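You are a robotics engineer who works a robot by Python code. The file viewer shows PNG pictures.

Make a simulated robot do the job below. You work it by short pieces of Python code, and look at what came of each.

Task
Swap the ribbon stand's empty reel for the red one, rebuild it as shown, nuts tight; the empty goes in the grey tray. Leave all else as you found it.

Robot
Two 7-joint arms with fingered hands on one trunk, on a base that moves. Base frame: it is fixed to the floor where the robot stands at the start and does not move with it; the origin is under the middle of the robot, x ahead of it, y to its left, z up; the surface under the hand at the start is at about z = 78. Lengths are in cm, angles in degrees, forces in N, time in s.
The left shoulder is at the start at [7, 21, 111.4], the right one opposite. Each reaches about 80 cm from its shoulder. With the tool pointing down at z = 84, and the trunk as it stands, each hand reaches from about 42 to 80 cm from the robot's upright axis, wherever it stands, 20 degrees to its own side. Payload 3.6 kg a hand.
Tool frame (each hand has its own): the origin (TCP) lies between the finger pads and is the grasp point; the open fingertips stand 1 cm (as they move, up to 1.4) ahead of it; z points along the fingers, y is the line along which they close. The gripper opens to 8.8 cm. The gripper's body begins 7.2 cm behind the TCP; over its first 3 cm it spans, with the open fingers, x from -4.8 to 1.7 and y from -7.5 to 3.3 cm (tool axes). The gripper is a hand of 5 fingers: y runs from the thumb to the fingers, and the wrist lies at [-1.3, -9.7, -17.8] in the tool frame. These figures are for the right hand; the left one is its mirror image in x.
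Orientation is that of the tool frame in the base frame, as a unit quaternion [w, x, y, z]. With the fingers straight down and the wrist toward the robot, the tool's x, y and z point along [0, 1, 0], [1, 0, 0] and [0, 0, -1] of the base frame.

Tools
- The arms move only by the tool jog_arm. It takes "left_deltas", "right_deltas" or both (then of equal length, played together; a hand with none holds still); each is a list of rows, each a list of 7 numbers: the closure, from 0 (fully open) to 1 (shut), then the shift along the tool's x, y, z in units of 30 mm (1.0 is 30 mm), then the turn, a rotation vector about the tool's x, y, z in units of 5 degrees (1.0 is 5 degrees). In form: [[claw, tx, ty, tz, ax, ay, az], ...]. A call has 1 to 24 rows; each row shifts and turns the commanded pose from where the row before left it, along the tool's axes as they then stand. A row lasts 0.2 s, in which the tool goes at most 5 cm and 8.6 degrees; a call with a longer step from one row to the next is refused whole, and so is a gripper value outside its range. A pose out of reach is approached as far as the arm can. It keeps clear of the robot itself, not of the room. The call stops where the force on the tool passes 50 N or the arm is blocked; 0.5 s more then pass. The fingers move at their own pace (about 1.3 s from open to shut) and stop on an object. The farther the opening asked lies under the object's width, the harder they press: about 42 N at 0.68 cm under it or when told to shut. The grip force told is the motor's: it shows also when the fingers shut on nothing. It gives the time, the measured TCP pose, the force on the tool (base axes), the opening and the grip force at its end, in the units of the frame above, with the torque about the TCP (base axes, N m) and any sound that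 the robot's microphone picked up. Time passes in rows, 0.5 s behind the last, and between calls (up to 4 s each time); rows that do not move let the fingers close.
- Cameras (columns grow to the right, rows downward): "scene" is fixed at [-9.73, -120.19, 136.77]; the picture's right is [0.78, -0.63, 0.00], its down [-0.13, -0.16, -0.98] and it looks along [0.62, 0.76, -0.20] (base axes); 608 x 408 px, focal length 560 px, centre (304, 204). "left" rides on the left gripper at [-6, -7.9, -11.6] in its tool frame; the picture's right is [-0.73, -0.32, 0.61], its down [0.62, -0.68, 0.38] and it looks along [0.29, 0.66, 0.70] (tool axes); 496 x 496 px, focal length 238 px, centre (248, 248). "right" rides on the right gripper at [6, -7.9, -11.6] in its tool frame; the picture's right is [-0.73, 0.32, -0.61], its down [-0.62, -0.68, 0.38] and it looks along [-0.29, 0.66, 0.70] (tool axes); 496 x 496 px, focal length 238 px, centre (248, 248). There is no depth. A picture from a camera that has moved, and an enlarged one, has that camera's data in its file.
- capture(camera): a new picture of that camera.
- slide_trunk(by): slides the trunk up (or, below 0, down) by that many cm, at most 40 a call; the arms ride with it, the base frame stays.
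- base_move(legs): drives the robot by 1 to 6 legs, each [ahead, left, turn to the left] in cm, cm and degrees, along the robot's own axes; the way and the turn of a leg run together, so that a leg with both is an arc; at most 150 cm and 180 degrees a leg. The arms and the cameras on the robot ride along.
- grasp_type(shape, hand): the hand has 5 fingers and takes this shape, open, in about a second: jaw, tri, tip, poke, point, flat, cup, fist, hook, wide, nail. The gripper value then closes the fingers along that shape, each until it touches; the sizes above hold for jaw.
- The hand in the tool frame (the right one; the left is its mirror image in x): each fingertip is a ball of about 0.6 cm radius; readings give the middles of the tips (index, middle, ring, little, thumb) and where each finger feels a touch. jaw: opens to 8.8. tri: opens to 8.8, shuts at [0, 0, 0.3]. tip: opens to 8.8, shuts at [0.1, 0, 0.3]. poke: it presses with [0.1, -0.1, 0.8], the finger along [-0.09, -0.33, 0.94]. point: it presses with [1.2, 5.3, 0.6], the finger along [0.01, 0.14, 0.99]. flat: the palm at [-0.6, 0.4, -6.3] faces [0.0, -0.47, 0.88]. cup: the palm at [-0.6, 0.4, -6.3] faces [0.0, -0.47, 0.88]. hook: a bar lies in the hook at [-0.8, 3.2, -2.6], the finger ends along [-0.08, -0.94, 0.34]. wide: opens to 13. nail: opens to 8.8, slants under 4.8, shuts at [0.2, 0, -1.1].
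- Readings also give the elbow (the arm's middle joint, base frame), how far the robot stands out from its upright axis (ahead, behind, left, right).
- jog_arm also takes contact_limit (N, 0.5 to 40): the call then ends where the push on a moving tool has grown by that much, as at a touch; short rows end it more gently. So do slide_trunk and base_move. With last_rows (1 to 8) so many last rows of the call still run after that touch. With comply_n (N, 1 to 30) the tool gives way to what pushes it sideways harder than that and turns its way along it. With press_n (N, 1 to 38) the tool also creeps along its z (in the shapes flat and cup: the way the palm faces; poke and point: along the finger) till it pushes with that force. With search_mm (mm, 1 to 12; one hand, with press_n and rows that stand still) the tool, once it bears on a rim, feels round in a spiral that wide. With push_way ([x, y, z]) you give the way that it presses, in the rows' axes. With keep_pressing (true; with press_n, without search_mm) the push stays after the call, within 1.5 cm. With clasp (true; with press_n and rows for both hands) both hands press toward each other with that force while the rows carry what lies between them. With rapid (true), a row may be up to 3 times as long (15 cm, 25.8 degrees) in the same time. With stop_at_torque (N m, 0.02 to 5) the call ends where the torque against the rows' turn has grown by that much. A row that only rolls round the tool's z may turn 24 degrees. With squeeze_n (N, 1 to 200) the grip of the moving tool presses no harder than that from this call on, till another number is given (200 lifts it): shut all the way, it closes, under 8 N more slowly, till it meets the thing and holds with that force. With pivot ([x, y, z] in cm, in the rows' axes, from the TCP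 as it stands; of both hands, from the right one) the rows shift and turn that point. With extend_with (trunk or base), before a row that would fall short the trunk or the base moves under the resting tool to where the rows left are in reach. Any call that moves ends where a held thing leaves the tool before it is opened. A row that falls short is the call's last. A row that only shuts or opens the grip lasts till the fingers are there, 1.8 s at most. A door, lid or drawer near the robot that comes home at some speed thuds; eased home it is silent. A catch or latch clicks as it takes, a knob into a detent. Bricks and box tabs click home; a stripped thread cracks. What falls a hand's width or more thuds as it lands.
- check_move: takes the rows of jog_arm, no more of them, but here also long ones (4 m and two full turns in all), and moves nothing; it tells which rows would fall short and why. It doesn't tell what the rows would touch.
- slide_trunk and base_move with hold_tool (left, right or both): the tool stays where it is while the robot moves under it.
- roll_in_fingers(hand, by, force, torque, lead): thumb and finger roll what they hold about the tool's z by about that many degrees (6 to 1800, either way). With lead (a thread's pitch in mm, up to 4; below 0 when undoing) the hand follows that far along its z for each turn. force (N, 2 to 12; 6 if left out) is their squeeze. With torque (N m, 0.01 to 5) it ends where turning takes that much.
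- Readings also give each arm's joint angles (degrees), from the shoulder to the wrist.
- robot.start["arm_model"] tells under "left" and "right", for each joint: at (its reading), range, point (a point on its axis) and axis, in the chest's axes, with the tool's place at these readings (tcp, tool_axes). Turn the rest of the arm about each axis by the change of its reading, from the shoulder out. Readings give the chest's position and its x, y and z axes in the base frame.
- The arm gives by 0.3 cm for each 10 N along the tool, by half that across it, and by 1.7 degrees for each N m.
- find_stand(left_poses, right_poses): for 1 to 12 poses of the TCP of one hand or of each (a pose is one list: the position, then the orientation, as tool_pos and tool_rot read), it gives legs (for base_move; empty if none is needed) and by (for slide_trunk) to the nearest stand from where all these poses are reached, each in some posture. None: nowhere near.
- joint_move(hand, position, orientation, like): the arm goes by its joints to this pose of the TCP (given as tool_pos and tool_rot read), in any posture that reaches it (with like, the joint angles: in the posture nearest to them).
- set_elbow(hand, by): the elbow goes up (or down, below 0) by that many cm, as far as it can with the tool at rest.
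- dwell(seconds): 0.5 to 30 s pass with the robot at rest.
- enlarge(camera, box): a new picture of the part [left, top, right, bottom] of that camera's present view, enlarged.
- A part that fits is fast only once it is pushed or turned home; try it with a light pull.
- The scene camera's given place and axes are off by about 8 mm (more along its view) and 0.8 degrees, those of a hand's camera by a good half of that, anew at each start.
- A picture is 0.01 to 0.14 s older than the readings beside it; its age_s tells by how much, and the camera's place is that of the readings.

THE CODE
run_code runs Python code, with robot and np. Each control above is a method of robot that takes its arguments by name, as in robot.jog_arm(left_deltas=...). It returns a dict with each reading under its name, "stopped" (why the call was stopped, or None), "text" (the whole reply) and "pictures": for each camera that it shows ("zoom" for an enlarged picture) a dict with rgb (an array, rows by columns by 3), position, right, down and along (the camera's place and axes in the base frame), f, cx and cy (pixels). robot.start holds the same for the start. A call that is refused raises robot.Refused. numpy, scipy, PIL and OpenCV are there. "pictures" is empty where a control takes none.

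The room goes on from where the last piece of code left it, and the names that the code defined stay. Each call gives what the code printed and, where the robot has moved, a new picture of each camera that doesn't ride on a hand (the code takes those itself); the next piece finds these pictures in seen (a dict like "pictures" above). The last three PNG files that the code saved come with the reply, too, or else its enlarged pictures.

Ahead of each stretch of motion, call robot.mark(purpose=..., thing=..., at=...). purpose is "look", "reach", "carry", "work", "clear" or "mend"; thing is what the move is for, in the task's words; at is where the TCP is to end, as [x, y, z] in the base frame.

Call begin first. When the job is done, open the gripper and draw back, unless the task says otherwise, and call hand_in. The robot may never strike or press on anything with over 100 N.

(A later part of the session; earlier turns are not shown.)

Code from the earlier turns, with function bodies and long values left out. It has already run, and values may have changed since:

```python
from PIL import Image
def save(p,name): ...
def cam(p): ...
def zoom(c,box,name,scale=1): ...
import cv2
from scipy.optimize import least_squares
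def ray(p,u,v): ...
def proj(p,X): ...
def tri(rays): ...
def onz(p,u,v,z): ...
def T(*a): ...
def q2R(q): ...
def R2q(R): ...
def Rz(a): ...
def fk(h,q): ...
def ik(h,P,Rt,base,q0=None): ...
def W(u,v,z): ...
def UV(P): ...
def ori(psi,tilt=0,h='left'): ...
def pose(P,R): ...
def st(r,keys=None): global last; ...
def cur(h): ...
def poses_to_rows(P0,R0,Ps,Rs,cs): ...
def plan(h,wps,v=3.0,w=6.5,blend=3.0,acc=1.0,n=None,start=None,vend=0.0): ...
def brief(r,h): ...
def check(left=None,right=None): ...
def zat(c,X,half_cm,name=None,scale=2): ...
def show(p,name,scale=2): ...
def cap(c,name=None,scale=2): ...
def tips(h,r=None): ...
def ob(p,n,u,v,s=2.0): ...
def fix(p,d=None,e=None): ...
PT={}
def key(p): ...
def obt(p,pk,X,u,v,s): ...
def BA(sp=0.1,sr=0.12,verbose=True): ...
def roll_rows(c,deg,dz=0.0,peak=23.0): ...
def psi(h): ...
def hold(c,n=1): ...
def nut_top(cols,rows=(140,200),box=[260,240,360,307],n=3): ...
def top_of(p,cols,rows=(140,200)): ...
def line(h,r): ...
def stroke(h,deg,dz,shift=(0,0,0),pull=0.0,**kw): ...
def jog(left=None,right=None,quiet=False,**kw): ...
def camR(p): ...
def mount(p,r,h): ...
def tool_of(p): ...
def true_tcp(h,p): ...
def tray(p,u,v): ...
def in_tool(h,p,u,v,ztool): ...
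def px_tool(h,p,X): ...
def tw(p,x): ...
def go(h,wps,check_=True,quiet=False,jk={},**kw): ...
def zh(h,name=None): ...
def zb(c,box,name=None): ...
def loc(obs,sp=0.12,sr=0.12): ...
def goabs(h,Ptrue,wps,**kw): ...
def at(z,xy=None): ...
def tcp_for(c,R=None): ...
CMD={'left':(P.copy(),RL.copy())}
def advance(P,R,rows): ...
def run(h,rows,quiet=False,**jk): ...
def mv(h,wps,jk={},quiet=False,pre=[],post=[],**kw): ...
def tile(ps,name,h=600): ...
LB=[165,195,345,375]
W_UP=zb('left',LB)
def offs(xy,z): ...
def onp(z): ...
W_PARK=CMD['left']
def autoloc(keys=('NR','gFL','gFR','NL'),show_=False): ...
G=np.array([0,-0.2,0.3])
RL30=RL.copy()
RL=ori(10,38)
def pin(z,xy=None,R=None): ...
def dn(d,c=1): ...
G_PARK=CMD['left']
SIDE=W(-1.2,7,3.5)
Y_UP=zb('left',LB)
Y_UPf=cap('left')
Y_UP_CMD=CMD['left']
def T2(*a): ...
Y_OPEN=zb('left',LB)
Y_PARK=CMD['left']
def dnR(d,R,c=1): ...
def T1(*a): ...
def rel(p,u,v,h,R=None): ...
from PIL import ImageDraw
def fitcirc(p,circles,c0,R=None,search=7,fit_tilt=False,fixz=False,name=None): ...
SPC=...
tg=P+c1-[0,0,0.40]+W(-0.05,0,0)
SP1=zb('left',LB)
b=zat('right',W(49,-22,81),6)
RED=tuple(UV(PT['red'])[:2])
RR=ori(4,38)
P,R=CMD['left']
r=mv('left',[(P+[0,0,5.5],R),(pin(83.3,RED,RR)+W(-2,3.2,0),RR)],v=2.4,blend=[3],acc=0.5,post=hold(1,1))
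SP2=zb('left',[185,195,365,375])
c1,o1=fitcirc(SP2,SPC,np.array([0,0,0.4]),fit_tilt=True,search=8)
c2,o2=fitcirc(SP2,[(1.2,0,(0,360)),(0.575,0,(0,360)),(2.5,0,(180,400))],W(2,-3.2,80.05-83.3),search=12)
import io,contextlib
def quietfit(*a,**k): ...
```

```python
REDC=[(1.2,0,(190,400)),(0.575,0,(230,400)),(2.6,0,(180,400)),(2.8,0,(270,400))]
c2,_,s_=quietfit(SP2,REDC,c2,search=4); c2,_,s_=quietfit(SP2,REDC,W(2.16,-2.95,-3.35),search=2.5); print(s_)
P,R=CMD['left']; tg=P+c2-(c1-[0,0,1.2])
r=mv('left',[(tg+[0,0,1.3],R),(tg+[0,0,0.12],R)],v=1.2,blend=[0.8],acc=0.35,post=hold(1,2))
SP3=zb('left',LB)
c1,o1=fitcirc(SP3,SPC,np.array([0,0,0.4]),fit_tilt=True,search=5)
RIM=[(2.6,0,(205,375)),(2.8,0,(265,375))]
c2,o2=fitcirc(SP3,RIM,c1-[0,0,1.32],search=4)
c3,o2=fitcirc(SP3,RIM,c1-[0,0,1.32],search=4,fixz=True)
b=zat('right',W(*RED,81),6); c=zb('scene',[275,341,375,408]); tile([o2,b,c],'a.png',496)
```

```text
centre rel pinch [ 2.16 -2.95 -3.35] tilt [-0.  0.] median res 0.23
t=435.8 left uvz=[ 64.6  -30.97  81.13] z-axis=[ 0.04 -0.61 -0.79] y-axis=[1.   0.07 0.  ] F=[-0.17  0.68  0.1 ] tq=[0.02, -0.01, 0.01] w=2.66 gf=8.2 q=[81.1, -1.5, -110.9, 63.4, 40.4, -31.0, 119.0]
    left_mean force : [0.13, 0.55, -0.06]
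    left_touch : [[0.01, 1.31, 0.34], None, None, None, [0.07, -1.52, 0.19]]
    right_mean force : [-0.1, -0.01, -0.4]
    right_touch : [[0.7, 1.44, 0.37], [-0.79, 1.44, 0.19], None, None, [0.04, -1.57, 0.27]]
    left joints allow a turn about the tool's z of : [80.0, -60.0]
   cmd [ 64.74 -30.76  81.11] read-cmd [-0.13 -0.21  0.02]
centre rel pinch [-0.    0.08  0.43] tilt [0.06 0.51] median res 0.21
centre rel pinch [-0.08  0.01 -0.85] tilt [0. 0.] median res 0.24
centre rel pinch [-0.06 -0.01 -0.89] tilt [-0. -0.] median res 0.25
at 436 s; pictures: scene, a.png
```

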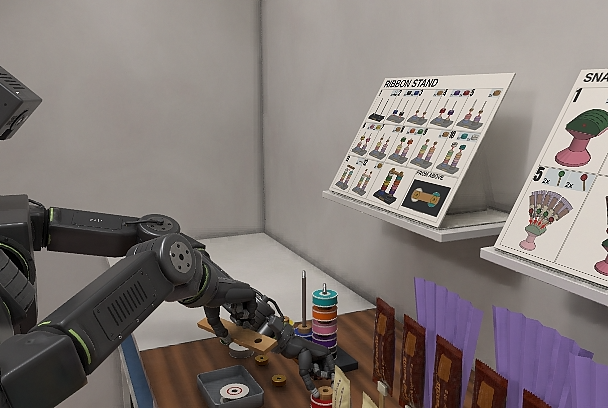

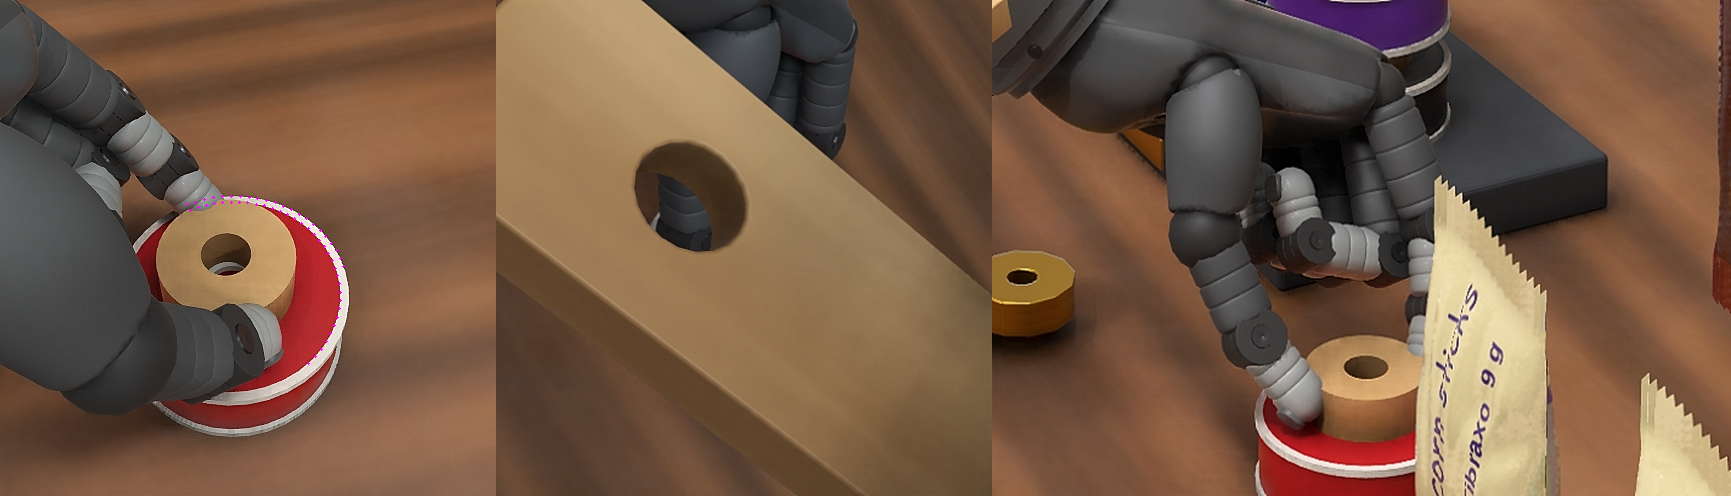

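```python
P,R=CMD['left']
d=R.T@W(-0.06,-0.08,-0.09)/3
r=run('left',[[1,*map(float,d),0,0,0]]+hold(1,2)+hold(0.2),quiet=True)
robot.mark(purpose='reach',thing='red reel',at=[float(x) for x in P+[0,0,-1.5]])
P,R=CMD['left']
r=mv('left',[(P+[0,0,-1.42],R,0.2)],v=0.6,acc=0.3,post=hold(0.2,1))
RD1=zb('left',LB)
c1,o1=fitcirc(RD1,SPC,np.array([0,0,1.85]),fit_tilt=True,search=8)
RIM=[(2.6,0,(195,345)),(2.8,0,(265,345))]
c3,o2=fitcirc(RD1,RIM,c1-[0,0,1.2],search=4,fixz=True)
tile([o1,o2],'a.png',496)
```

```text
cmd [ 64.68 -30.84  81.02] read-cmd [-0.08 -0.09 -0.04]
t=439.4 left uvz=[ 64.63 -30.98  79.68] z-axis=[ 0.04 -0.61 -0.79] y-axis=[1.   0.07 0.  ] F=[ 0.53 -0.07  0.3 ] tq=[-0.02, -0.03, 0.04] w=7.15 gf=0.0 q=[77.5, -1.4, -107.6, 61.5, 38.3, -31.3, 116.0]
    right_touch : [[0.67, 1.39, 0.29], [-0.78, 1.48, 0.26], None, None, [0.1, -1.58, 0.14]]
    left joints allow a turn about the tool's z of : [70.0, -50.0]
   cmd [ 64.68 -30.84  79.6 ] read-cmd [-0.04 -0.14  0.08]
centre rel pinch [-0.03  0.05  1.89] tilt [-0.16 -0.1 ] median res 0.22
centre rel pinch [-0.12  0.04  0.69] tilt [0. 0.] median res 0.22
at 439 s; pictures: scene, a.png
```

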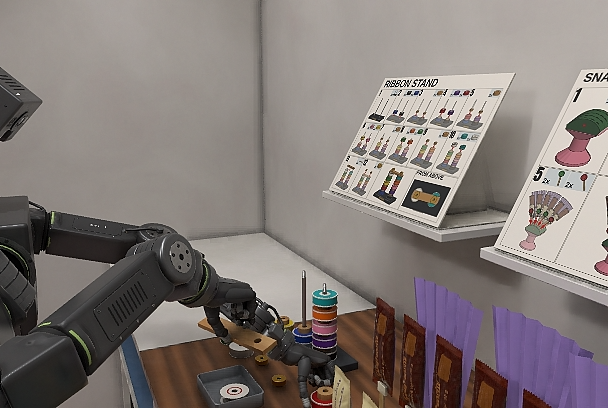

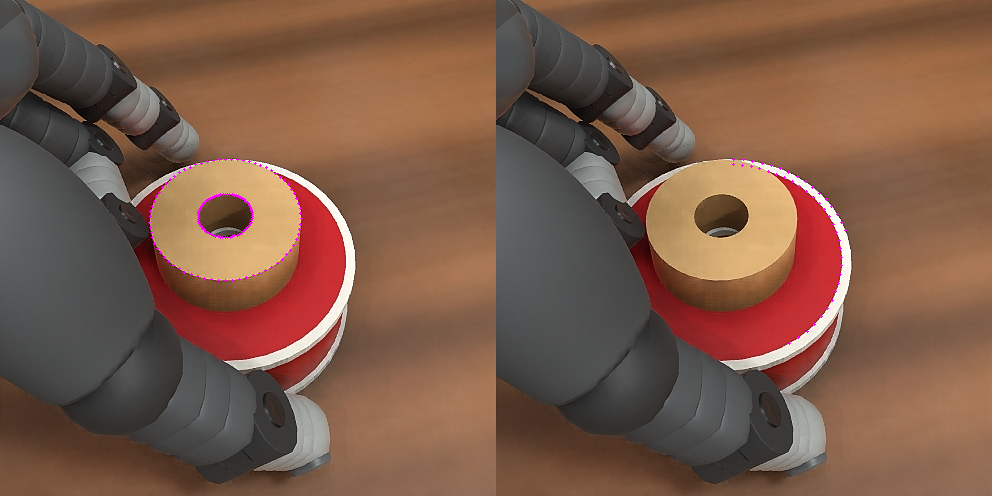

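```python
r=run('left',[[0.3,*map(float,RR.T@W(-0.08,0,0)/3),0,0,0]]+hold(1)+hold(1,2),squeeze_n=8,quiet=True); print(r['left_mean force'],r['left_touch'],r['left_grip_width'])
assert 4.4<r['left_grip_width']<5.2
robot.mark(purpose='carry',thing='red reel with its spacer',at=[float(x) for x in pin(84.33)])
P,R=CMD['left']
r=mv('left',[(P+W(-0.5,0,11),R),(pin(100.3,(63,-17)),RL),(pin(100.0),RL),(Y_UP_CMD[0]+[0,0,-0.2],RL)],v=2.5,blend=[5,5,0.4],acc=0.45,post=hold(1,1))
def inhand(p,spacer=True,h0=1.88):
    if spacer:
        c1,o1,s1=quietfit(p,SPC,np.array([0,0,h0]),fit_tilt=True,search=8); print('spacer',s1)
        c3,o2,s2=quietfit(p,RIM,c1-[0,0,1.2],search=4,fixz=True); print('reel',s2)
        return c1,c3,o1
def hover_views(name='a.png',z=98):
    a=zb('left',LB); b=zat('right',at(z),5); c=zb('scene',[260,230,360,297]); return a,b,c
a,b,c=hover_views(); c1,c3,o1=inhand(a); print('ref yellow'); inhand(Y_UP,h0=2.0)
tile([o1,b,c],'a.png',600)
```

```text
cmd [ 64.6  -30.84  79.6 ] read-cmd [-0.09 -0.3   0.01]
[0.01, -0.04, 0.13] [[0.02, 2.59, 0.26], None, None, None, [-0.03, -2.6, 0.32]] 4.78
t=446.8 left uvz=[71.91 -6.   99.21] z-axis=[ 0.1  -0.61 -0.79] y-axis=[ 0.99  0.17 -0.  ] F=[0.12 0.34 0.3 ] tq=[-0.01, 0.02, 0.0] w=4.83 gf=8.1 q=[99.0, 33.9, -101.1, 78.7, 80.2, -36.7, 76.2]
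    left_touch : [[-0.04, 2.62, 0.3], None, None, None, [-0.01, -2.73, 0.24]]
    right_touch : [[0.72, 1.34, 0.33], [-0.75, 1.38, 0.34], None, None, [-0.03, -1.63, 0.2]]
    left joints allow a turn about the tool's z of : [20.0, -70.0]
   cmd [72.01 -5.82 99.24] read-cmd [-0.1  -0.18 -0.03]
spacer centre rel pinch [0.23 0.07 1.95] tilt [-0.36  0.26] median res 0.13
reel centre rel pinch [0.1  0.08 0.74] tilt [0. 0.] median res 0.22
ref yellow
spacer centre rel pinch [-0.01  0.14  2.01] tilt [-0.29 -0.25] median res 0.23
reel centre rel pinch [0.01 0.13 0.81] tilt [-0.  0.] median res 0.04
at 447 s; pictures: scene
```

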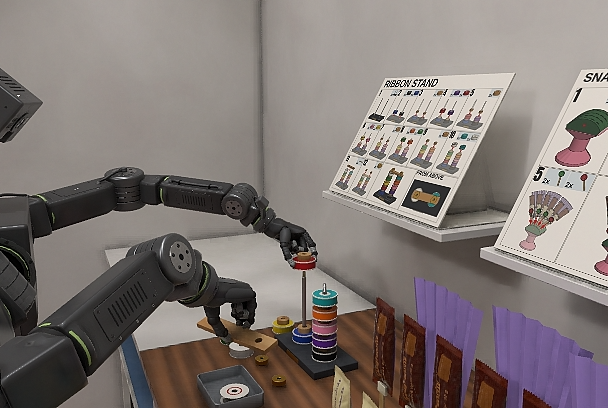

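```python
TEAL=[(2.6,0,(0,360)),(1.2,0,(90,270))]
def teal(p,R=None):
    c0=W(72.15,-16.0,94.55)-(CMD['left'][0]+RL@G if R is None else R)
    c,o,s=quietfit(p,TEAL,c0,RL,search=5); c,o,s=quietfit(p,TEAL,c,RL,search=2); print('teal',s); return c,o
tY,oY=teal(Y_UPf,Y_UP_CMD[0]+RL@G); f=cap('left'); tN,oN=teal(f)
print('hand now - hand at yellow',UV(tY-tN))
tile([o1,b,c],'b.png',600); tile([oY,oN],'c.png',496)
```

```text
teal centre rel pinch [-0.31 -9.02 -3.28] tilt [-0.  0.] median res 0.55
teal centre rel pinch [-0.17 -9.04 -3.23] tilt [-0.  0.] median res 0.56
hand now - hand at yellow [-0.15  0.02 -0.05]
at 447 s; pictures: c.png
```

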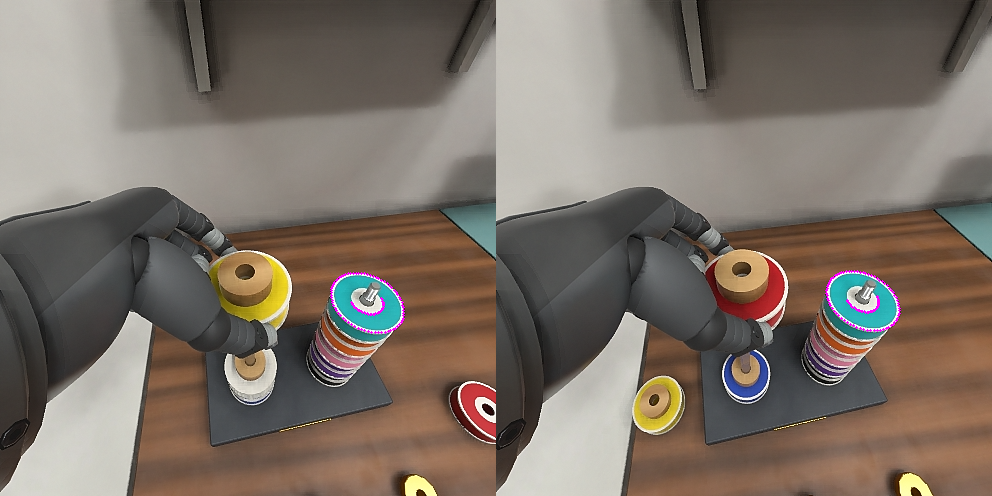

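```python
def side_fit(ps,z0,rad=2.8,name=None):
    """fit the reel's bottom and top flange fronts in the scene and right pictures -> world centre of the bottom face"""
    from scipy.ndimage import map_coordinates as mc
    x=at(z0); outs=[]
    for it in range(3):
        meas=[]
        for p in ps:
            q=fix(p,None,RE if p['cam']=='right' else None); im=cv2.GaussianBlur(np.asarray(p['rgb']).astype(np.float32),(0,0),1.0)
            v=q['position']-x; a0=np.arctan2(v[1],v[0])
            for r,dz,aa in ((rad,0,np.arange(-55,88,4.0)),(rad,2.0,np.arange(85,135,4.0))):
                a=a0+np.radians(aa); C=lambda y,a=a,r=r,dz=dz: y+np.stack([r*np.cos(a),r*np.sin(a),dz+0*a],1)
                u=proj(q,C(x)); t=proj(q,C(x,a+0.01))-u; t/=np.linalg.norm(t,axis=1)[:,None]; n=np.stack([t[:,1],-t[:,0]],1)
                sr=6 if it==0 else 2.5; s=np.arange(-sr,sr+.01,.25); Q=u[:,None]+s[None,:,None]*n[:,None]
                val=np.stack([mc(im[...,k],[Q[...,1]-.5,Q[...,0]-.5],order=1) for k in range(3)],-1)
                j=np.linalg.norm(np.gradient(val,axis=1),axis=-1).argmax(1); meas.append((q,C,u+s[j][:,None]*n,n))
        s_=least_squares(lambda y: np.concatenate([((proj(q,C(y))-m)*n).sum(1) for q,C,m,n in meas]),x,loss='cauchy',f_scale=0.7); x=s_.x
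    return x
def overlay(p,z,rads=((2.8,0),(2.8,2.0),(1.6,3.2)),xy=None):
    q=fix(p); 
    # shift so that the stud tip falls where it is seen (same picture), then draw the reel as if centred on the post
    img=Image.fromarray(np.asarray(p['rgb']).astype(np.uint8)); d=ImageDraw.Draw(img)
    for u,v in proj(q,np.array([at(zz) for zz in np.arange(92,102,0.25)])): d.ellipse([u-.7,v-.7,u+.7,v+.7],fill=(0,255,0))
    a=np.radians(np.arange(0,360,6.0))
    for r,dz in rads:
        for u,v in proj(q,at(z+dz)+np.stack([r*np.cos(a),r*np.sin(a),0*a],1)): d.ellipse([u-.7,v-.7,u+.7,v+.7],fill=(0,255,255))
    return dict(rgb=np.asarray(img))
tile([overlay(b,97.7),overlay(c,97.7)],'a.png',750)
```

```text
at 447 s; pictures: a.png
```

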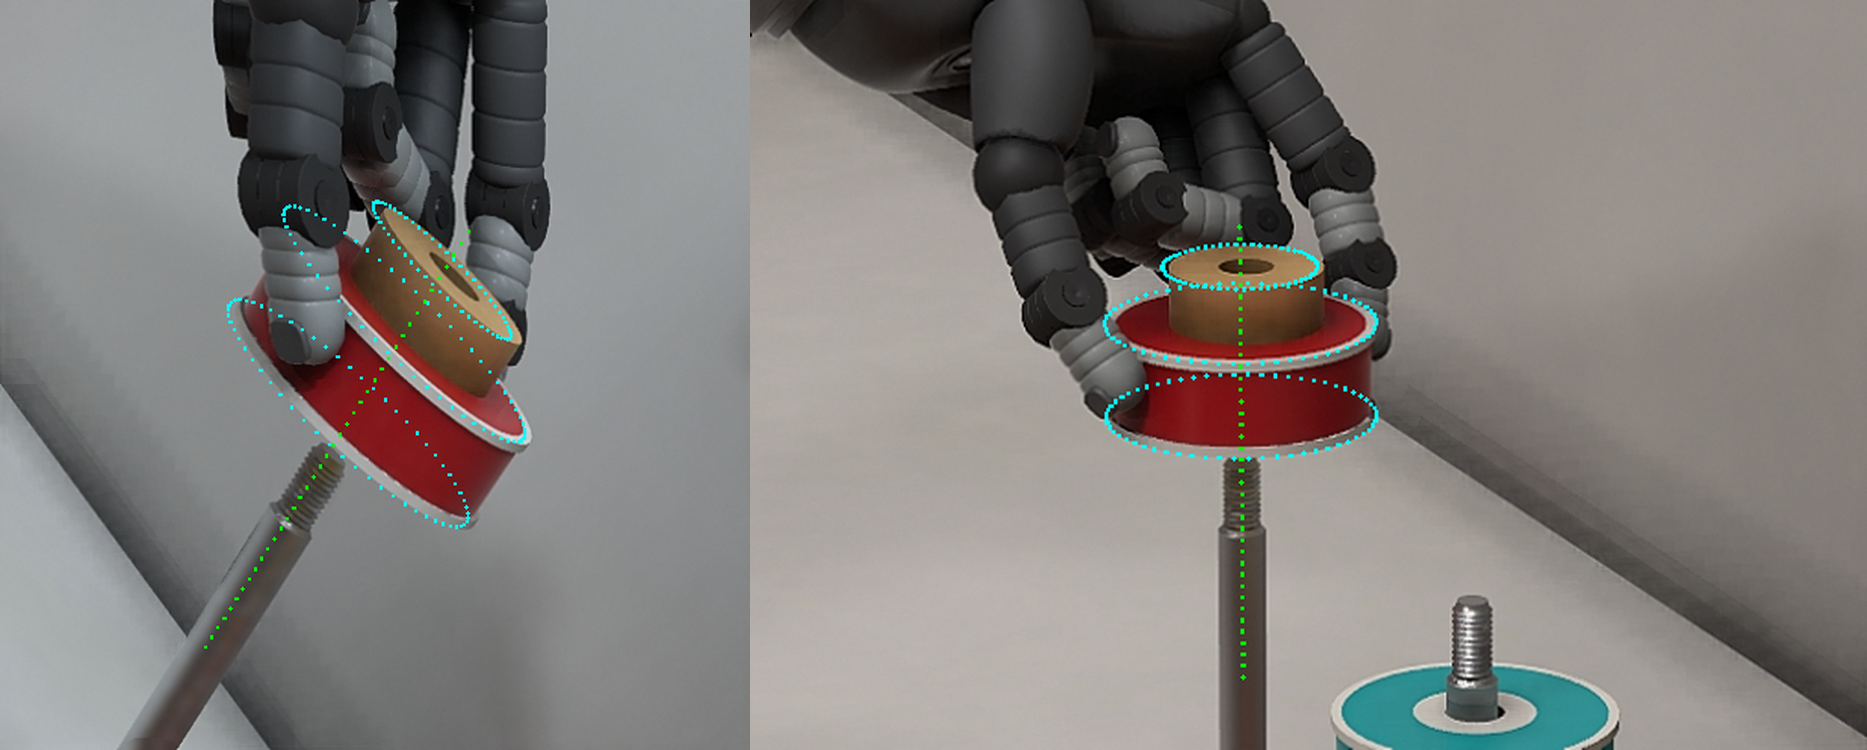

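```python
robot.mark(purpose='carry',thing='red reel with its spacer',at=[float(x) for x in pin(84.33)])
P,R=CMD['left']
r=run('left',[[1,*map(float,RL.T@W(-0.04,0,-0.25)/3),0,0,0]]+[dn(0.35)]*6+[dn(0.45)]*9,contact_limit=3)
a=zb('left',LB); b=zat('right',at(94),6); c=zb('scene',[260,245,360,312]); tile([a,b,c],'a.png',496); inhand(a)
```

```text
t=450.5 left uvz=[72.01 -5.87 92.85] z-axis=[ 0.1  -0.61 -0.79] y-axis=[ 0.99  0.17 -0.  ] F=[ 0.1   0.44 -0.7 ] tq=[-0.01, 0.03, 0.0] w=4.8 gf=8.4 q=[93.4, 33.2, -103.8, 77.7, 73.8, -30.4, 80.1]
    left_touch : [[0.01, 2.61, 0.36], None, None, None, [-0.03, -2.65, 0.26]]
    right_touch : [[0.75, 1.39, 0.32], [-0.63, 1.41, 0.32], None, None, [0.14, -1.61, 0.2]]
    left joints allow a turn about the tool's z of : [10.0, -80.0]
   cmd [71.97 -5.82 92.84] read-cmd [ 0.04 -0.05  0.01]
spacer centre rel pinch [0.16 0.13 1.94] tilt [0.07 0.12] median res 0.32
reel centre rel pinch [0.12 0.09 0.74] tilt [0. 0.] median res 0.25
at 450 s; pictures: scene, a.png
```

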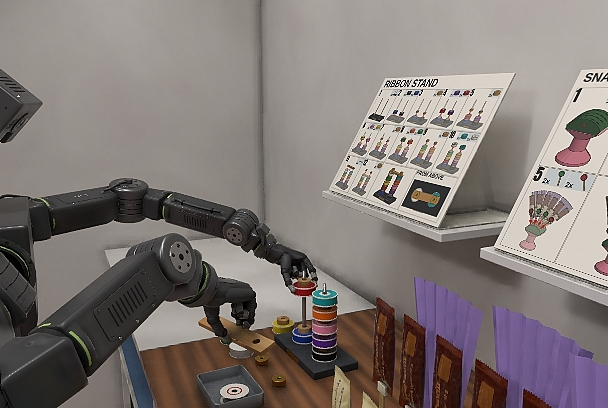

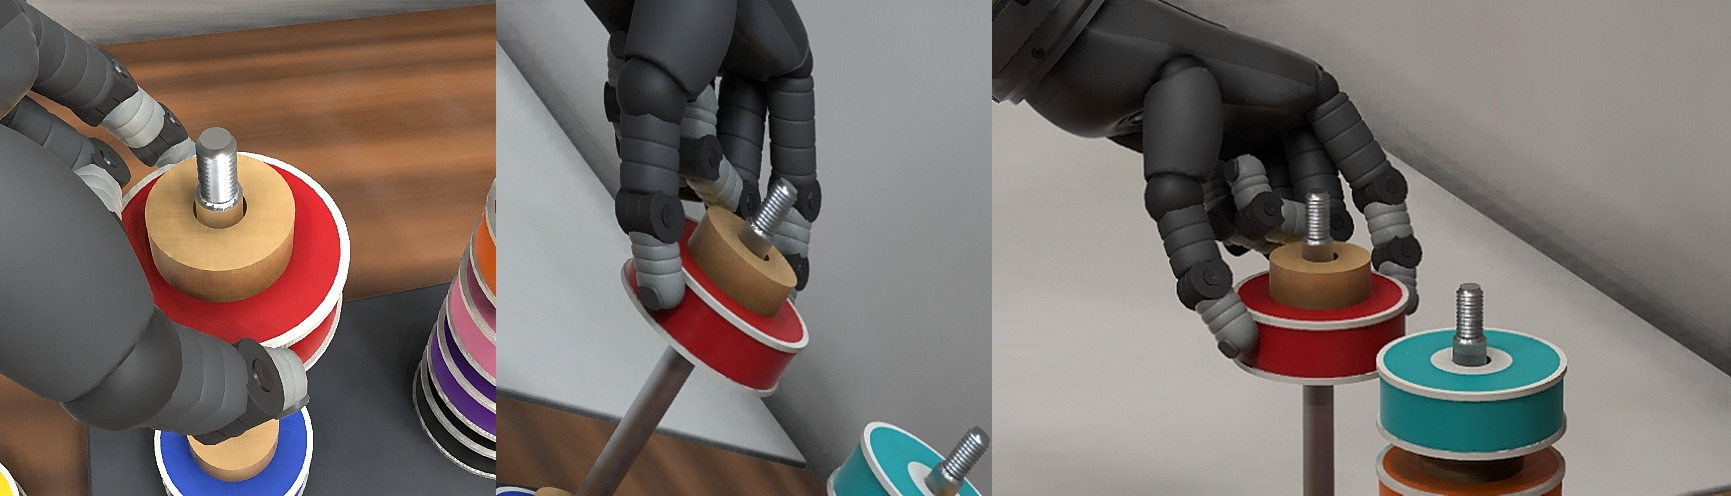

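```python
P,R=CMD['left']; tg=P.copy(); tg[2]=pin(84.22)[2]
r=mv('left',[(tg,R)],v=0.55,acc=0.25,jk=dict(contact_limit=3))
c=zb('scene',[260,285,360,352]); a=zb('left',LB)
robot.mark(purpose='clear',thing='red reel with its spacer',at=[float(x) for x in tg+W(-0.7,4,2.6)])
r=run('left',hold(0.2),quiet=True)
robot.mark(purpose='reach',thing='yellow reel with its spacer',at=[float(x) for x in Y_PARK[0]])
P,R=CMD['left']
r=mv('left',[(P+W(-0.7,4,2.8),),(Y_PARK[0]+[0,0,7.5],),(Y_PARK[0],)],v=2.2,blend=[2,3],acc=0.55,post=hold(0.2,1))
b=zb('left',LB); inhand(b,h0=2.0); print('at release'); inhand(Y_OPEN,h0=2.0)
tile([a,b,zb('scene',[260,285,360,352])],'a.png',496)
```

```text
t=454.8 left uvz=[71.96 -5.92 84.46] z-axis=[ 0.1  -0.61 -0.79] y-axis=[ 0.99  0.17 -0.  ] F=[-0.07  0.7   1.6 ] tq=[-0.02, -0.01, 0.02] w=4.8 gf=7.9 q=[84.2, 30.6, -106.0, 72.2, 64.5, -22.1, 85.2]
    left_touch : [[0.02, 2.55, 0.27], None, None, None, [-0.03, -2.7, 0.3]]
    right_touch : [[0.71, 1.42, 0.26], [-0.68, 1.43, 0.31], None, None, [0.13, -1.66, 0.2]]
    left joints allow a turn about the tool's z of : [10.0, -80.0]
   cmd [71.97 -5.82 84.46] read-cmd [-0.01 -0.09  0.  ]
   cmd [71.97 -5.82 84.46] read-cmd [-0.03 -0.16 -0.04]
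t=459.6 left uvz=[70.85  4.52 79.6 ] z-axis=[ 0.1  -0.61 -0.79] y-axis=[ 0.99  0.17 -0.  ] F=[ 0.12 -0.07  0.  ] tq=[-0.01, -0.02, -0.01] w=7.04 gf=0.1 q=[78.0, 40.6, -104.8, 68.8, 90.5, -14.6, 51.3]
    right_touch : [[0.7, 1.36, 0.34], [-0.62, 1.38, 0.34], None, None, [0.09, -1.6, 0.27]]
    left joints allow a turn about the tool's z of : [0.0, 0.0]
   cmd [71.11  4.7  79.55] read-cmd [-0.26 -0.18  0.05]
spacer centre rel pinch [0.23 0.21 1.88] tilt [-0.57 -0.07] median res 0.25
reel centre rel pinch [0.24 0.23 0.68] tilt [0. 0.] median res 0.25
at release
spacer centre rel pinch [-0.01  0.16  1.97] tilt [-0.22 -0.  ] median res 0.03
reel centre rel pinch [0.01 0.15 0.77] tilt [-0.  0.] median res 0.24
at 460 s; pictures: scene, a.png
```

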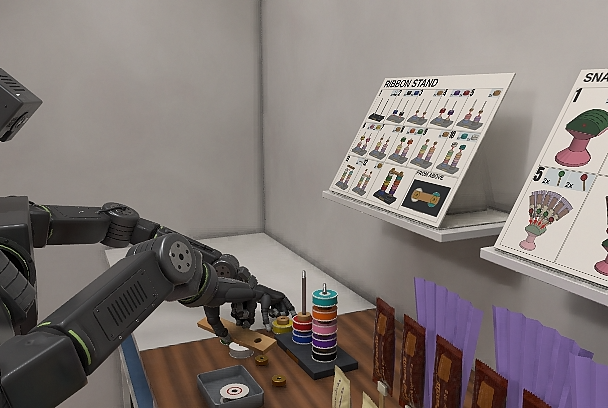

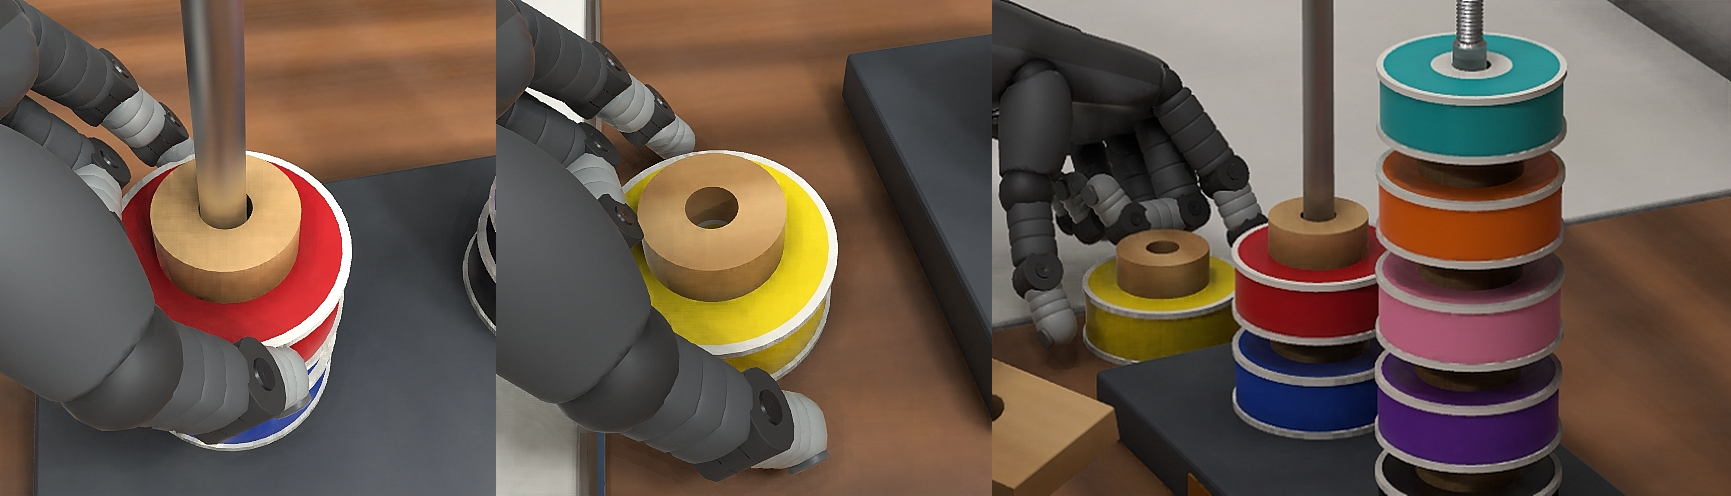

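```python
REELBOOK=W(71.97+0.13,-5.82+0.085,0)
def grip_and_hover(c3,zh_=99.0,want=(0.04,0.08),via=None,spacer=True,dz=0.0):
    P,R=CMD['left']; d=c3-W(*want,0); d[2]=dz
    r=run('left',[[0.28,*map(float,R.T@d/3),0,0,0]]+hold(1)+hold(1,2),squeeze_n=8,quiet=True); print(r['left_mean force'],r['left_touch'],r['left_grip_width'])
    assert 4.4<r['left_grip_width']<5.2
    p=zb('left',LB)
    c=inhand(p)[1] if spacer else white_fit(p)[0]
    tg=REELBOOK-c; tg[2]=pin(zh_)[2]
    P,R=CMD['left']; up=P.copy(); up[2]=92
    mid=(P+tg)/2*0.5+P*0.5; mid[2]=tg[2]+1.3
    r=mv('left',[(up,),(mid,),(tg+[0,0,1.0],),(tg,)],v=2.5,blend=[4,4,0.4],acc=0.45,post=hold(1,1))
    a,b,c_=hover_views(); cc=inhand(a)[1] if spacer else white_fit(a)[0]
    zb_=zh_+cc[2]-2.0
    tile([overlay(b,zb_),overlay(c_,zb_)],'a.png',750); return cc
robot.mark(purpose='carry',thing='yellow reel with its spacer',at=[float(x) for x in pin(87.45)])
cc=grip_and_hover(W(0.24,0.23,0.68))
```

```text
cmd [71.31  4.85 79.55] read-cmd [-0.05 -0.    0.08]
[-0.08, -0.03, 0.06] [[-0.01, 2.73, 0.28], None, None, None, [0.02, -2.73, 0.35]] 4.85
spacer centre rel pinch [0.02 0.04 1.92] tilt [0.07 0.16] median res 0.03
reel centre rel pinch [0.04 0.04 0.71] tilt [0. 0.] median res 0.24
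t=466.5 left uvz=[71.76 -5.95 99.24] z-axis=[ 0.1  -0.61 -0.79] y-axis=[ 0.99  0.17 -0.  ] F=[ 0.41 -0.   -0.4 ] tq=[0.0, -0.01, 0.01] w=4.82 gf=7.8 q=[102.1, 33.4, -106.0, 78.7, 83.0, -34.1, 76.7]
    left_touch : [[-0.03, 2.66, 0.3], None, None, None, [0.03, -2.72, 0.32]]
    right_touch : [[0.79, 1.4, 0.3], [-0.8, 1.36, 0.29], None, None, [0.13, -1.6, 0.25]]
    left joints allow a turn about the tool's z of : [20.0, -70.0]
   cmd [72.06 -5.78 99.24] read-cmd [-0.3  -0.18  0.  ]
spacer centre rel pinch [0.06 0.03 1.9 ] tilt [0.28 0.1 ] median res 0.24
reel centre rel pinch [0.05 0.04 0.7 ] tilt [0. 0.] median res 0.25
at 467 s; pictures: scene, a.png
```

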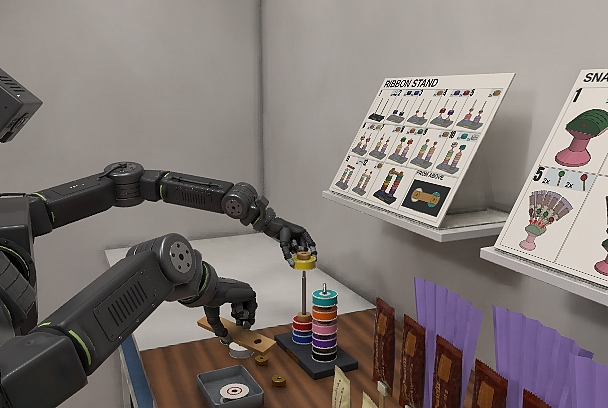

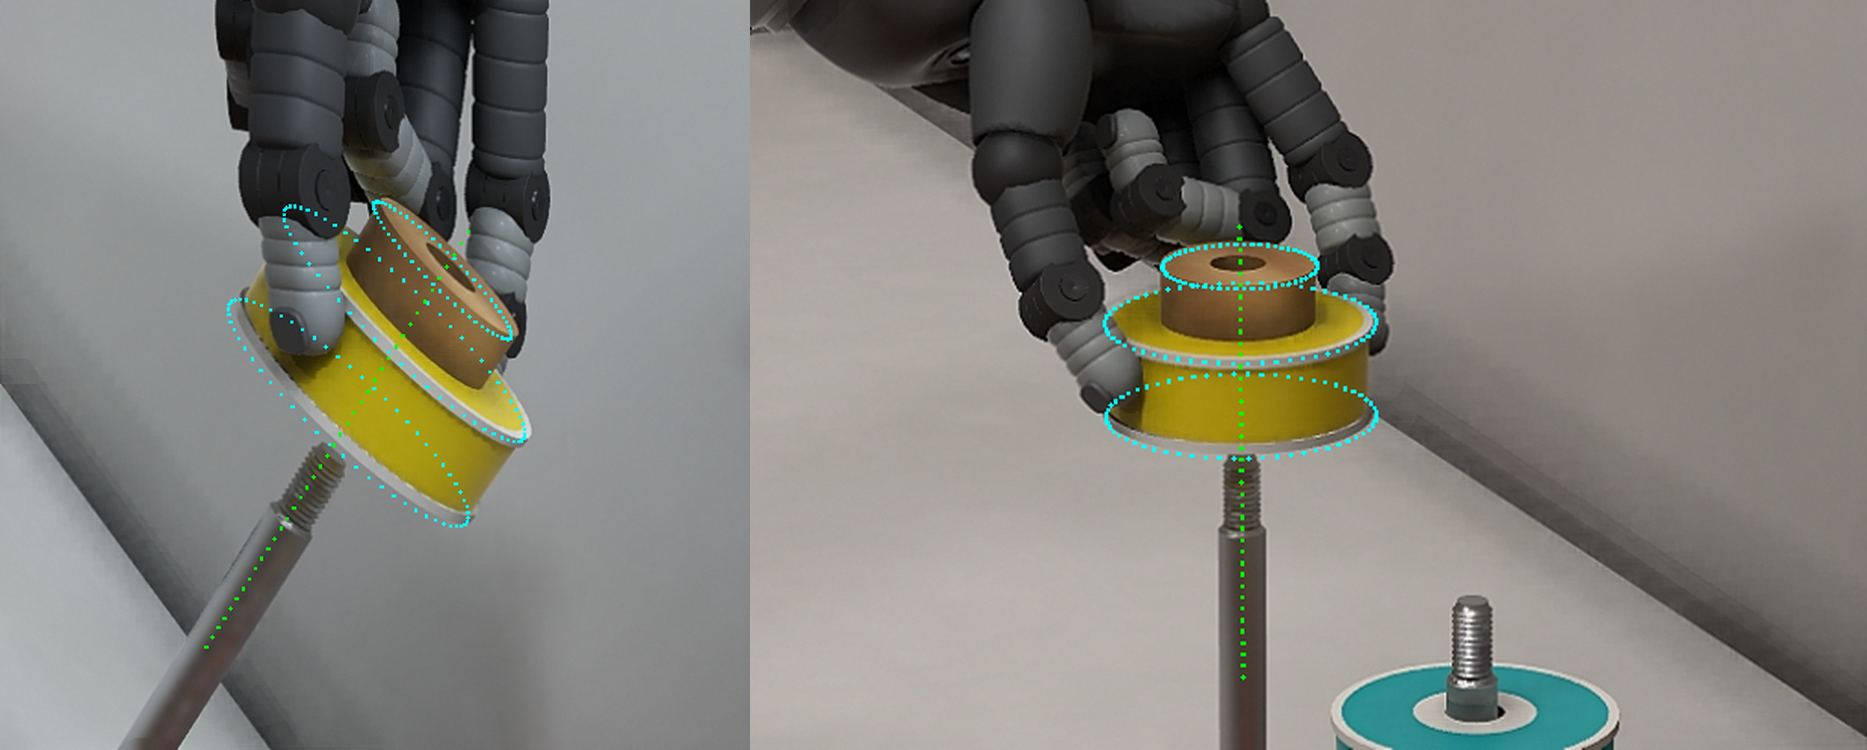

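```python
def thread_on(zend,bias=(0,0)):
    P,R=CMD['left']; tot=P[2]-pin(zend)[2]
    steps=[0.25,0.35,0.35,0.4,0.4]; rest=tot-sum(steps)-0.45; n=int(np.ceil(rest/0.56)); steps+=[rest/n]*n+[0.3,0.15]
    rows=[dn(s) for s in steps]; rows[0]=[1,*map(float,RL.T@W(*bias,-steps[0])/3),0,0,0]
    return run('left',rows,contact_limit=3)
r=thread_on(87.44,(0.04,0)); assert abs(CMD['left'][0][2]-pin(87.44)[2])<0.3
a=zb('left',LB); inhand(a)
robot.mark(purpose='clear',thing='yellow reel with its spacer',at=[float(x) for x in CMD['left'][0]+SIDE])
r=run('left',hold(0.2),quiet=True)
tgG=G_PARK[0]+W(0.15,0.08,-0.05)
robot.mark(purpose='reach',thing='green reel with its spacer',at=[float(x) for x in tgG])
P,R=CMD['left']
r=mv('left',[(P+SIDE,),(tgG+[0,0,7.5],),(tgG,)],v=2.8,blend=[3,3],acc=0.6,post=hold(0.2,1))
b=zb('left',LB); cG=inhand(b)[1]
tile([a,b,zb('scene',[260,270,360,337])],'a.png',496)
```

```text
t=472.1 left uvz=[71.99 -5.8  87.81] z-axis=[ 0.1  -0.61 -0.79] y-axis=[ 0.99  0.17 -0.  ] F=[-0.49 -0.12 -0.1 ] tq=[-0.04, -0.01, -0.02] w=4.82 gf=8.5 q=[90.4, 31.0, -110.1, 74.6, 69.3, -22.7, 85.3]
    left_touch : [[0.0, 2.6, 0.28], None, None, None, [0.01, -2.82, 0.33]]
    right_touch : [[0.85, 1.39, 0.34], [-0.81, 1.39, 0.28], None, None, [0.09, -1.61, 0.28]]
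    left joints allow a turn about the tool's z of : [10.0, -80.0]
   cmd [72.1  -5.78 87.68] read-cmd [-0.11 -0.03  0.13]
spacer centre rel pinch [0.06 0.03 1.9 ] tilt [0.21 0.45] median res 0.24
reel centre rel pinch [0.05 0.05 0.7 ] tilt [0. 0.] median res 0.26
   cmd [72.1  -5.78 87.68] read-cmd [-0.13 -0.06  0.11]
t=477.3 left uvz=[57.6   4.83 79.49] z-axis=[ 0.11 -0.61 -0.79] y-axis=[0.98 0.17 0.  ] F=[ 0.37  0.6  -0.5 ] tq=[0.05, 0.05, 0.0] w=7.16 gf=0.0 q=[72.9, 61.3, -102.6, 105.5, 30.7, -22.0, 105.3]
    right_touch : [[0.83, 1.36, 0.3], [-0.7, 1.35, 0.31], None, None, [0.07, -1.61, 0.18]]
    left joints allow a turn about the tool's z of : [120.0, -150.0]
   cmd [57.68  4.82 79.54] read-cmd [-0.08  0.01 -0.05]
spacer centre rel pinch [-0.14 -0.1   1.87] tilt [ 0.05 -0.1 ] median res 0.21
reel centre rel pinch [-0.17 -0.11  0.67] tilt [0. 0.] median res 0.03
at 477 s; pictures: scene, a.png
```

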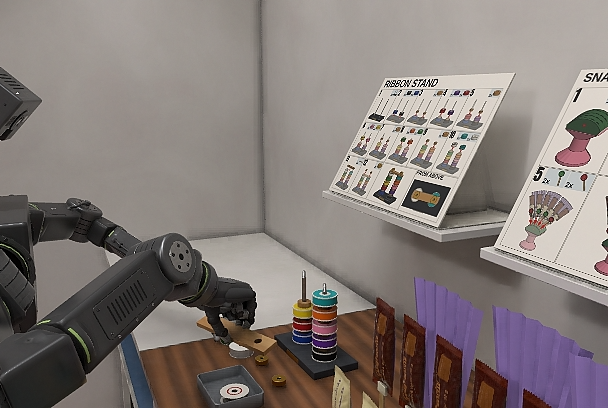

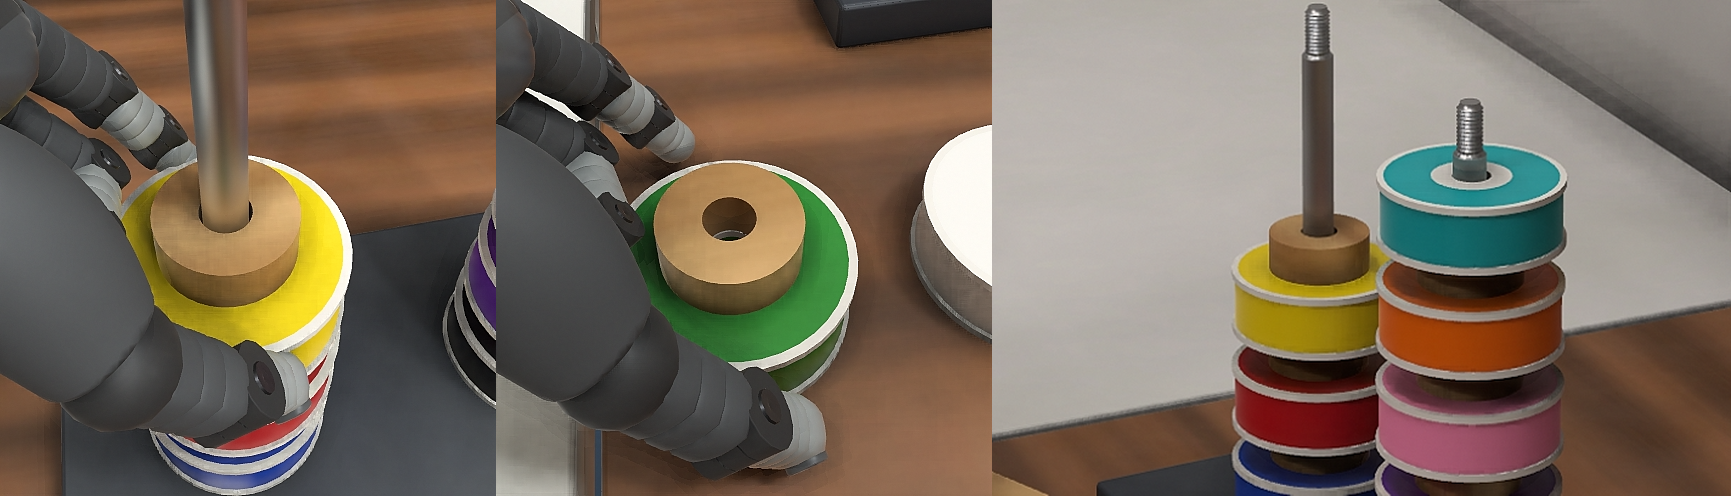

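```python
REELBOOK=REELBOOK+W(0.04,0,0)
robot.mark(purpose='carry',thing='green reel with its spacer',at=[float(x) for x in pin(90.68)])
cc=grip_and_hover(cG)
```

```text
cmd [57.47  4.63 79.54] read-cmd [-0.06 -0.01  0.01]
[0.12, 0.26, -0.07] [[0.01, 2.56, 0.3], None, None, None, [-0.04, -2.75, 0.27]] 4.88
spacer centre rel pinch [0.1  0.17 1.92] tilt [ 0.   -0.18] median res 0.15
reel centre rel pinch [0.07 0.16 0.72] tilt [0. 0.] median res 0.22
t=484.6 left uvz=[71.96 -6.21 99.14] z-axis=[ 0.11 -0.61 -0.79] y-axis=[0.98 0.17 0.  ] F=[-0.56  0.58  0.5 ] tq=[-0.01, 0.04, -0.04] w=4.87 gf=7.7 q=[99.7, 33.6, -102.6, 78.6, 80.4, -35.8, 76.8]
    left_touch : [[0.03, 2.65, 0.25], None, None, None, [-0.11, -2.77, 0.27]]
    right_touch : [[0.76, 1.34, 0.23], [-0.72, 1.41, 0.3], None, None, [0.21, -1.67, 0.17]]
    left joints allow a turn about the tool's z of : [20.0, -70.0]
   cmd [72.07 -5.9  99.24] read-cmd [-0.11 -0.32 -0.1 ]
spacer centre rel pinch [0.14 0.15 1.96] tilt [-1.    0.61] median res 0.13
reel centre rel pinch [0.1  0.13 0.76] tilt [0. 0.] median res 0.26
at 485 s; pictures: scene, a.png
```

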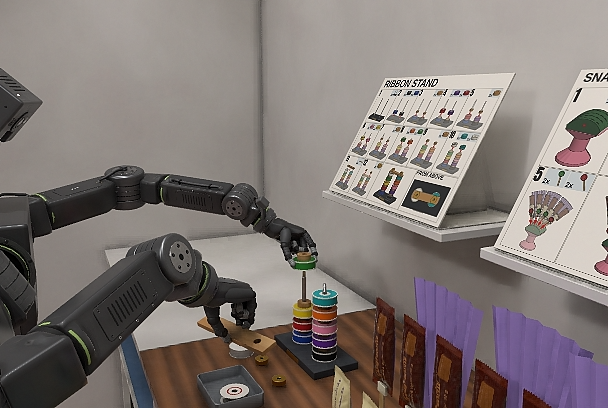

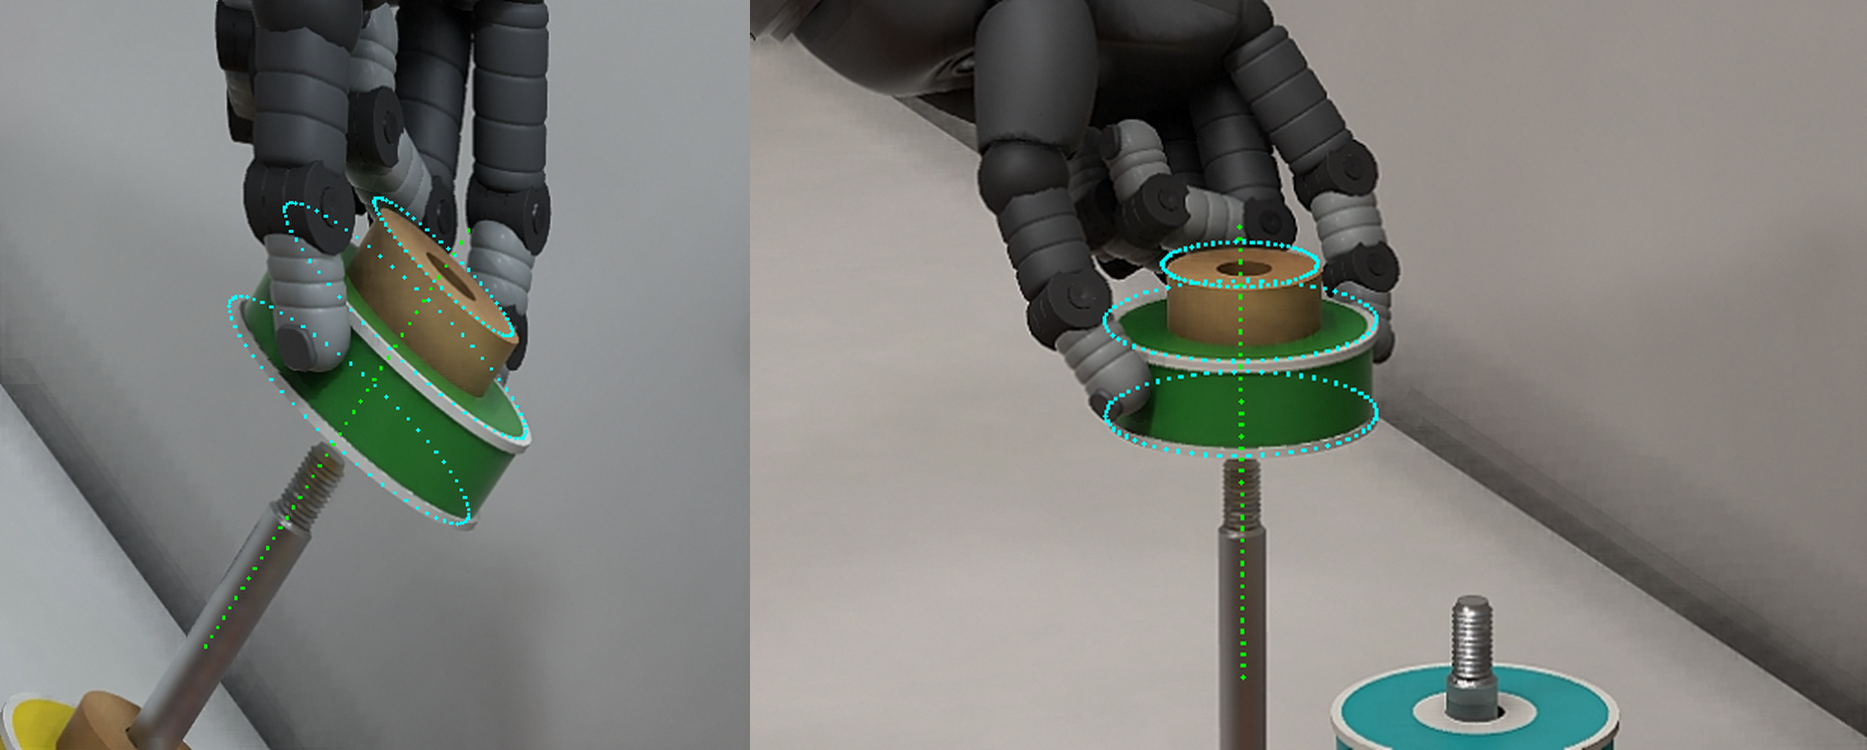

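```python
r=thread_on(90.66,(-0.05,0.03)); assert abs(CMD['left'][0][2]-pin(90.66)[2])<0.3
a=zb('left',LB); inhand(a)
robot.mark(purpose='clear',thing='green reel with its spacer',at=[float(x) for x in CMD['left'][0]+SIDE])
r=run('left',hold(0.2),quiet=True)
cW=W_PARK[0]+RL30@G+W(0,0.08,0); tgW=cW-RL@G; tgW[2]=pin(79.3)[2]
robot.mark(purpose='reach',thing='white reel',at=[float(x) for x in tgW])
P,R=CMD['left']
r=mv('left',[(P+W(-1.2,6.5,3),),(W(60,1,91),),(tgW+[0,0,6.5],),(tgW,)],v=2.8,blend=[2.5,3,3],acc=0.6,post=hold(0.2,1))
def white_fit(p,h0=0.7):
    c,o,s=quietfit(p,[(2.8,0,(265,395)),(0.575,0,(0,360))],np.array([0,0,h0]),search=12)
    c,o,s=quietfit(p,[(2.8,0,(265,395)),(0.575,0,(0,360))],c,search=3); print('white',s); return c,o
b=zb('left',LB); cWr,o=white_fit(b)
tile([a,o,zb('scene',[260,260,360,327])],'a.png',496)
```

```text
t=488.8 left uvz=[71.94 -5.93 90.82] z-axis=[ 0.11 -0.61 -0.79] y-axis=[0.98 0.17 0.  ] F=[ 1.1   0.99 -1.  ] tq=[0.01, 0.0, 0.01] w=4.87 gf=8.0 q=[91.5, 32.7, -105.2, 77.1, 70.6, -28.1, 82.6]
    left_touch : [[-0.03, 2.64, 0.32], None, None, None, [-0.17, -2.76, 0.31]]
    right_touch : [[0.71, 1.54, 0.43], [-0.77, 1.41, 0.24], None, None, [0.14, -1.53, 0.25]]
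    left joints allow a turn about the tool's z of : [10.0, -80.0]
   cmd [72.02 -5.87 90.9 ] read-cmd [-0.08 -0.06 -0.08]
spacer centre rel pinch [0.11 0.17 1.93] tilt [-0.52 -0.07] median res 0.27
reel centre rel pinch [0.09 0.15 0.72] tilt [-0.  0.] median res 0.25
   cmd [72.02 -5.87 90.9 ] read-cmd [-0.1  -0.09 -0.08]
t=494.1 left uvz=[57.57 -2.85 79.63] z-axis=[ 0.11 -0.61 -0.79] y-axis=[0.98 0.17 0.  ] F=[0.   0.41 0.7 ] tq=[-0.05, -0.03, 0.03] w=7.22 gf=0.1 q=[71.8, 51.7, -100.7, 108.3, 22.7, -33.3, 116.1]
    right_touch : [[0.7, 1.55, 0.42], [-0.78, 1.42, 0.25], None, None, [0.13, -1.47, 0.21]]
    left joints allow a turn about the tool's z of : [140.0, -160.0]
   cmd [57.57 -2.73 79.54] read-cmd [ 0.   -0.12  0.09]
white centre rel pinch [-0.11  0.17  0.59] tilt [0. 0.] median res 0.01
at 494 s; pictures: scene, a.png
```

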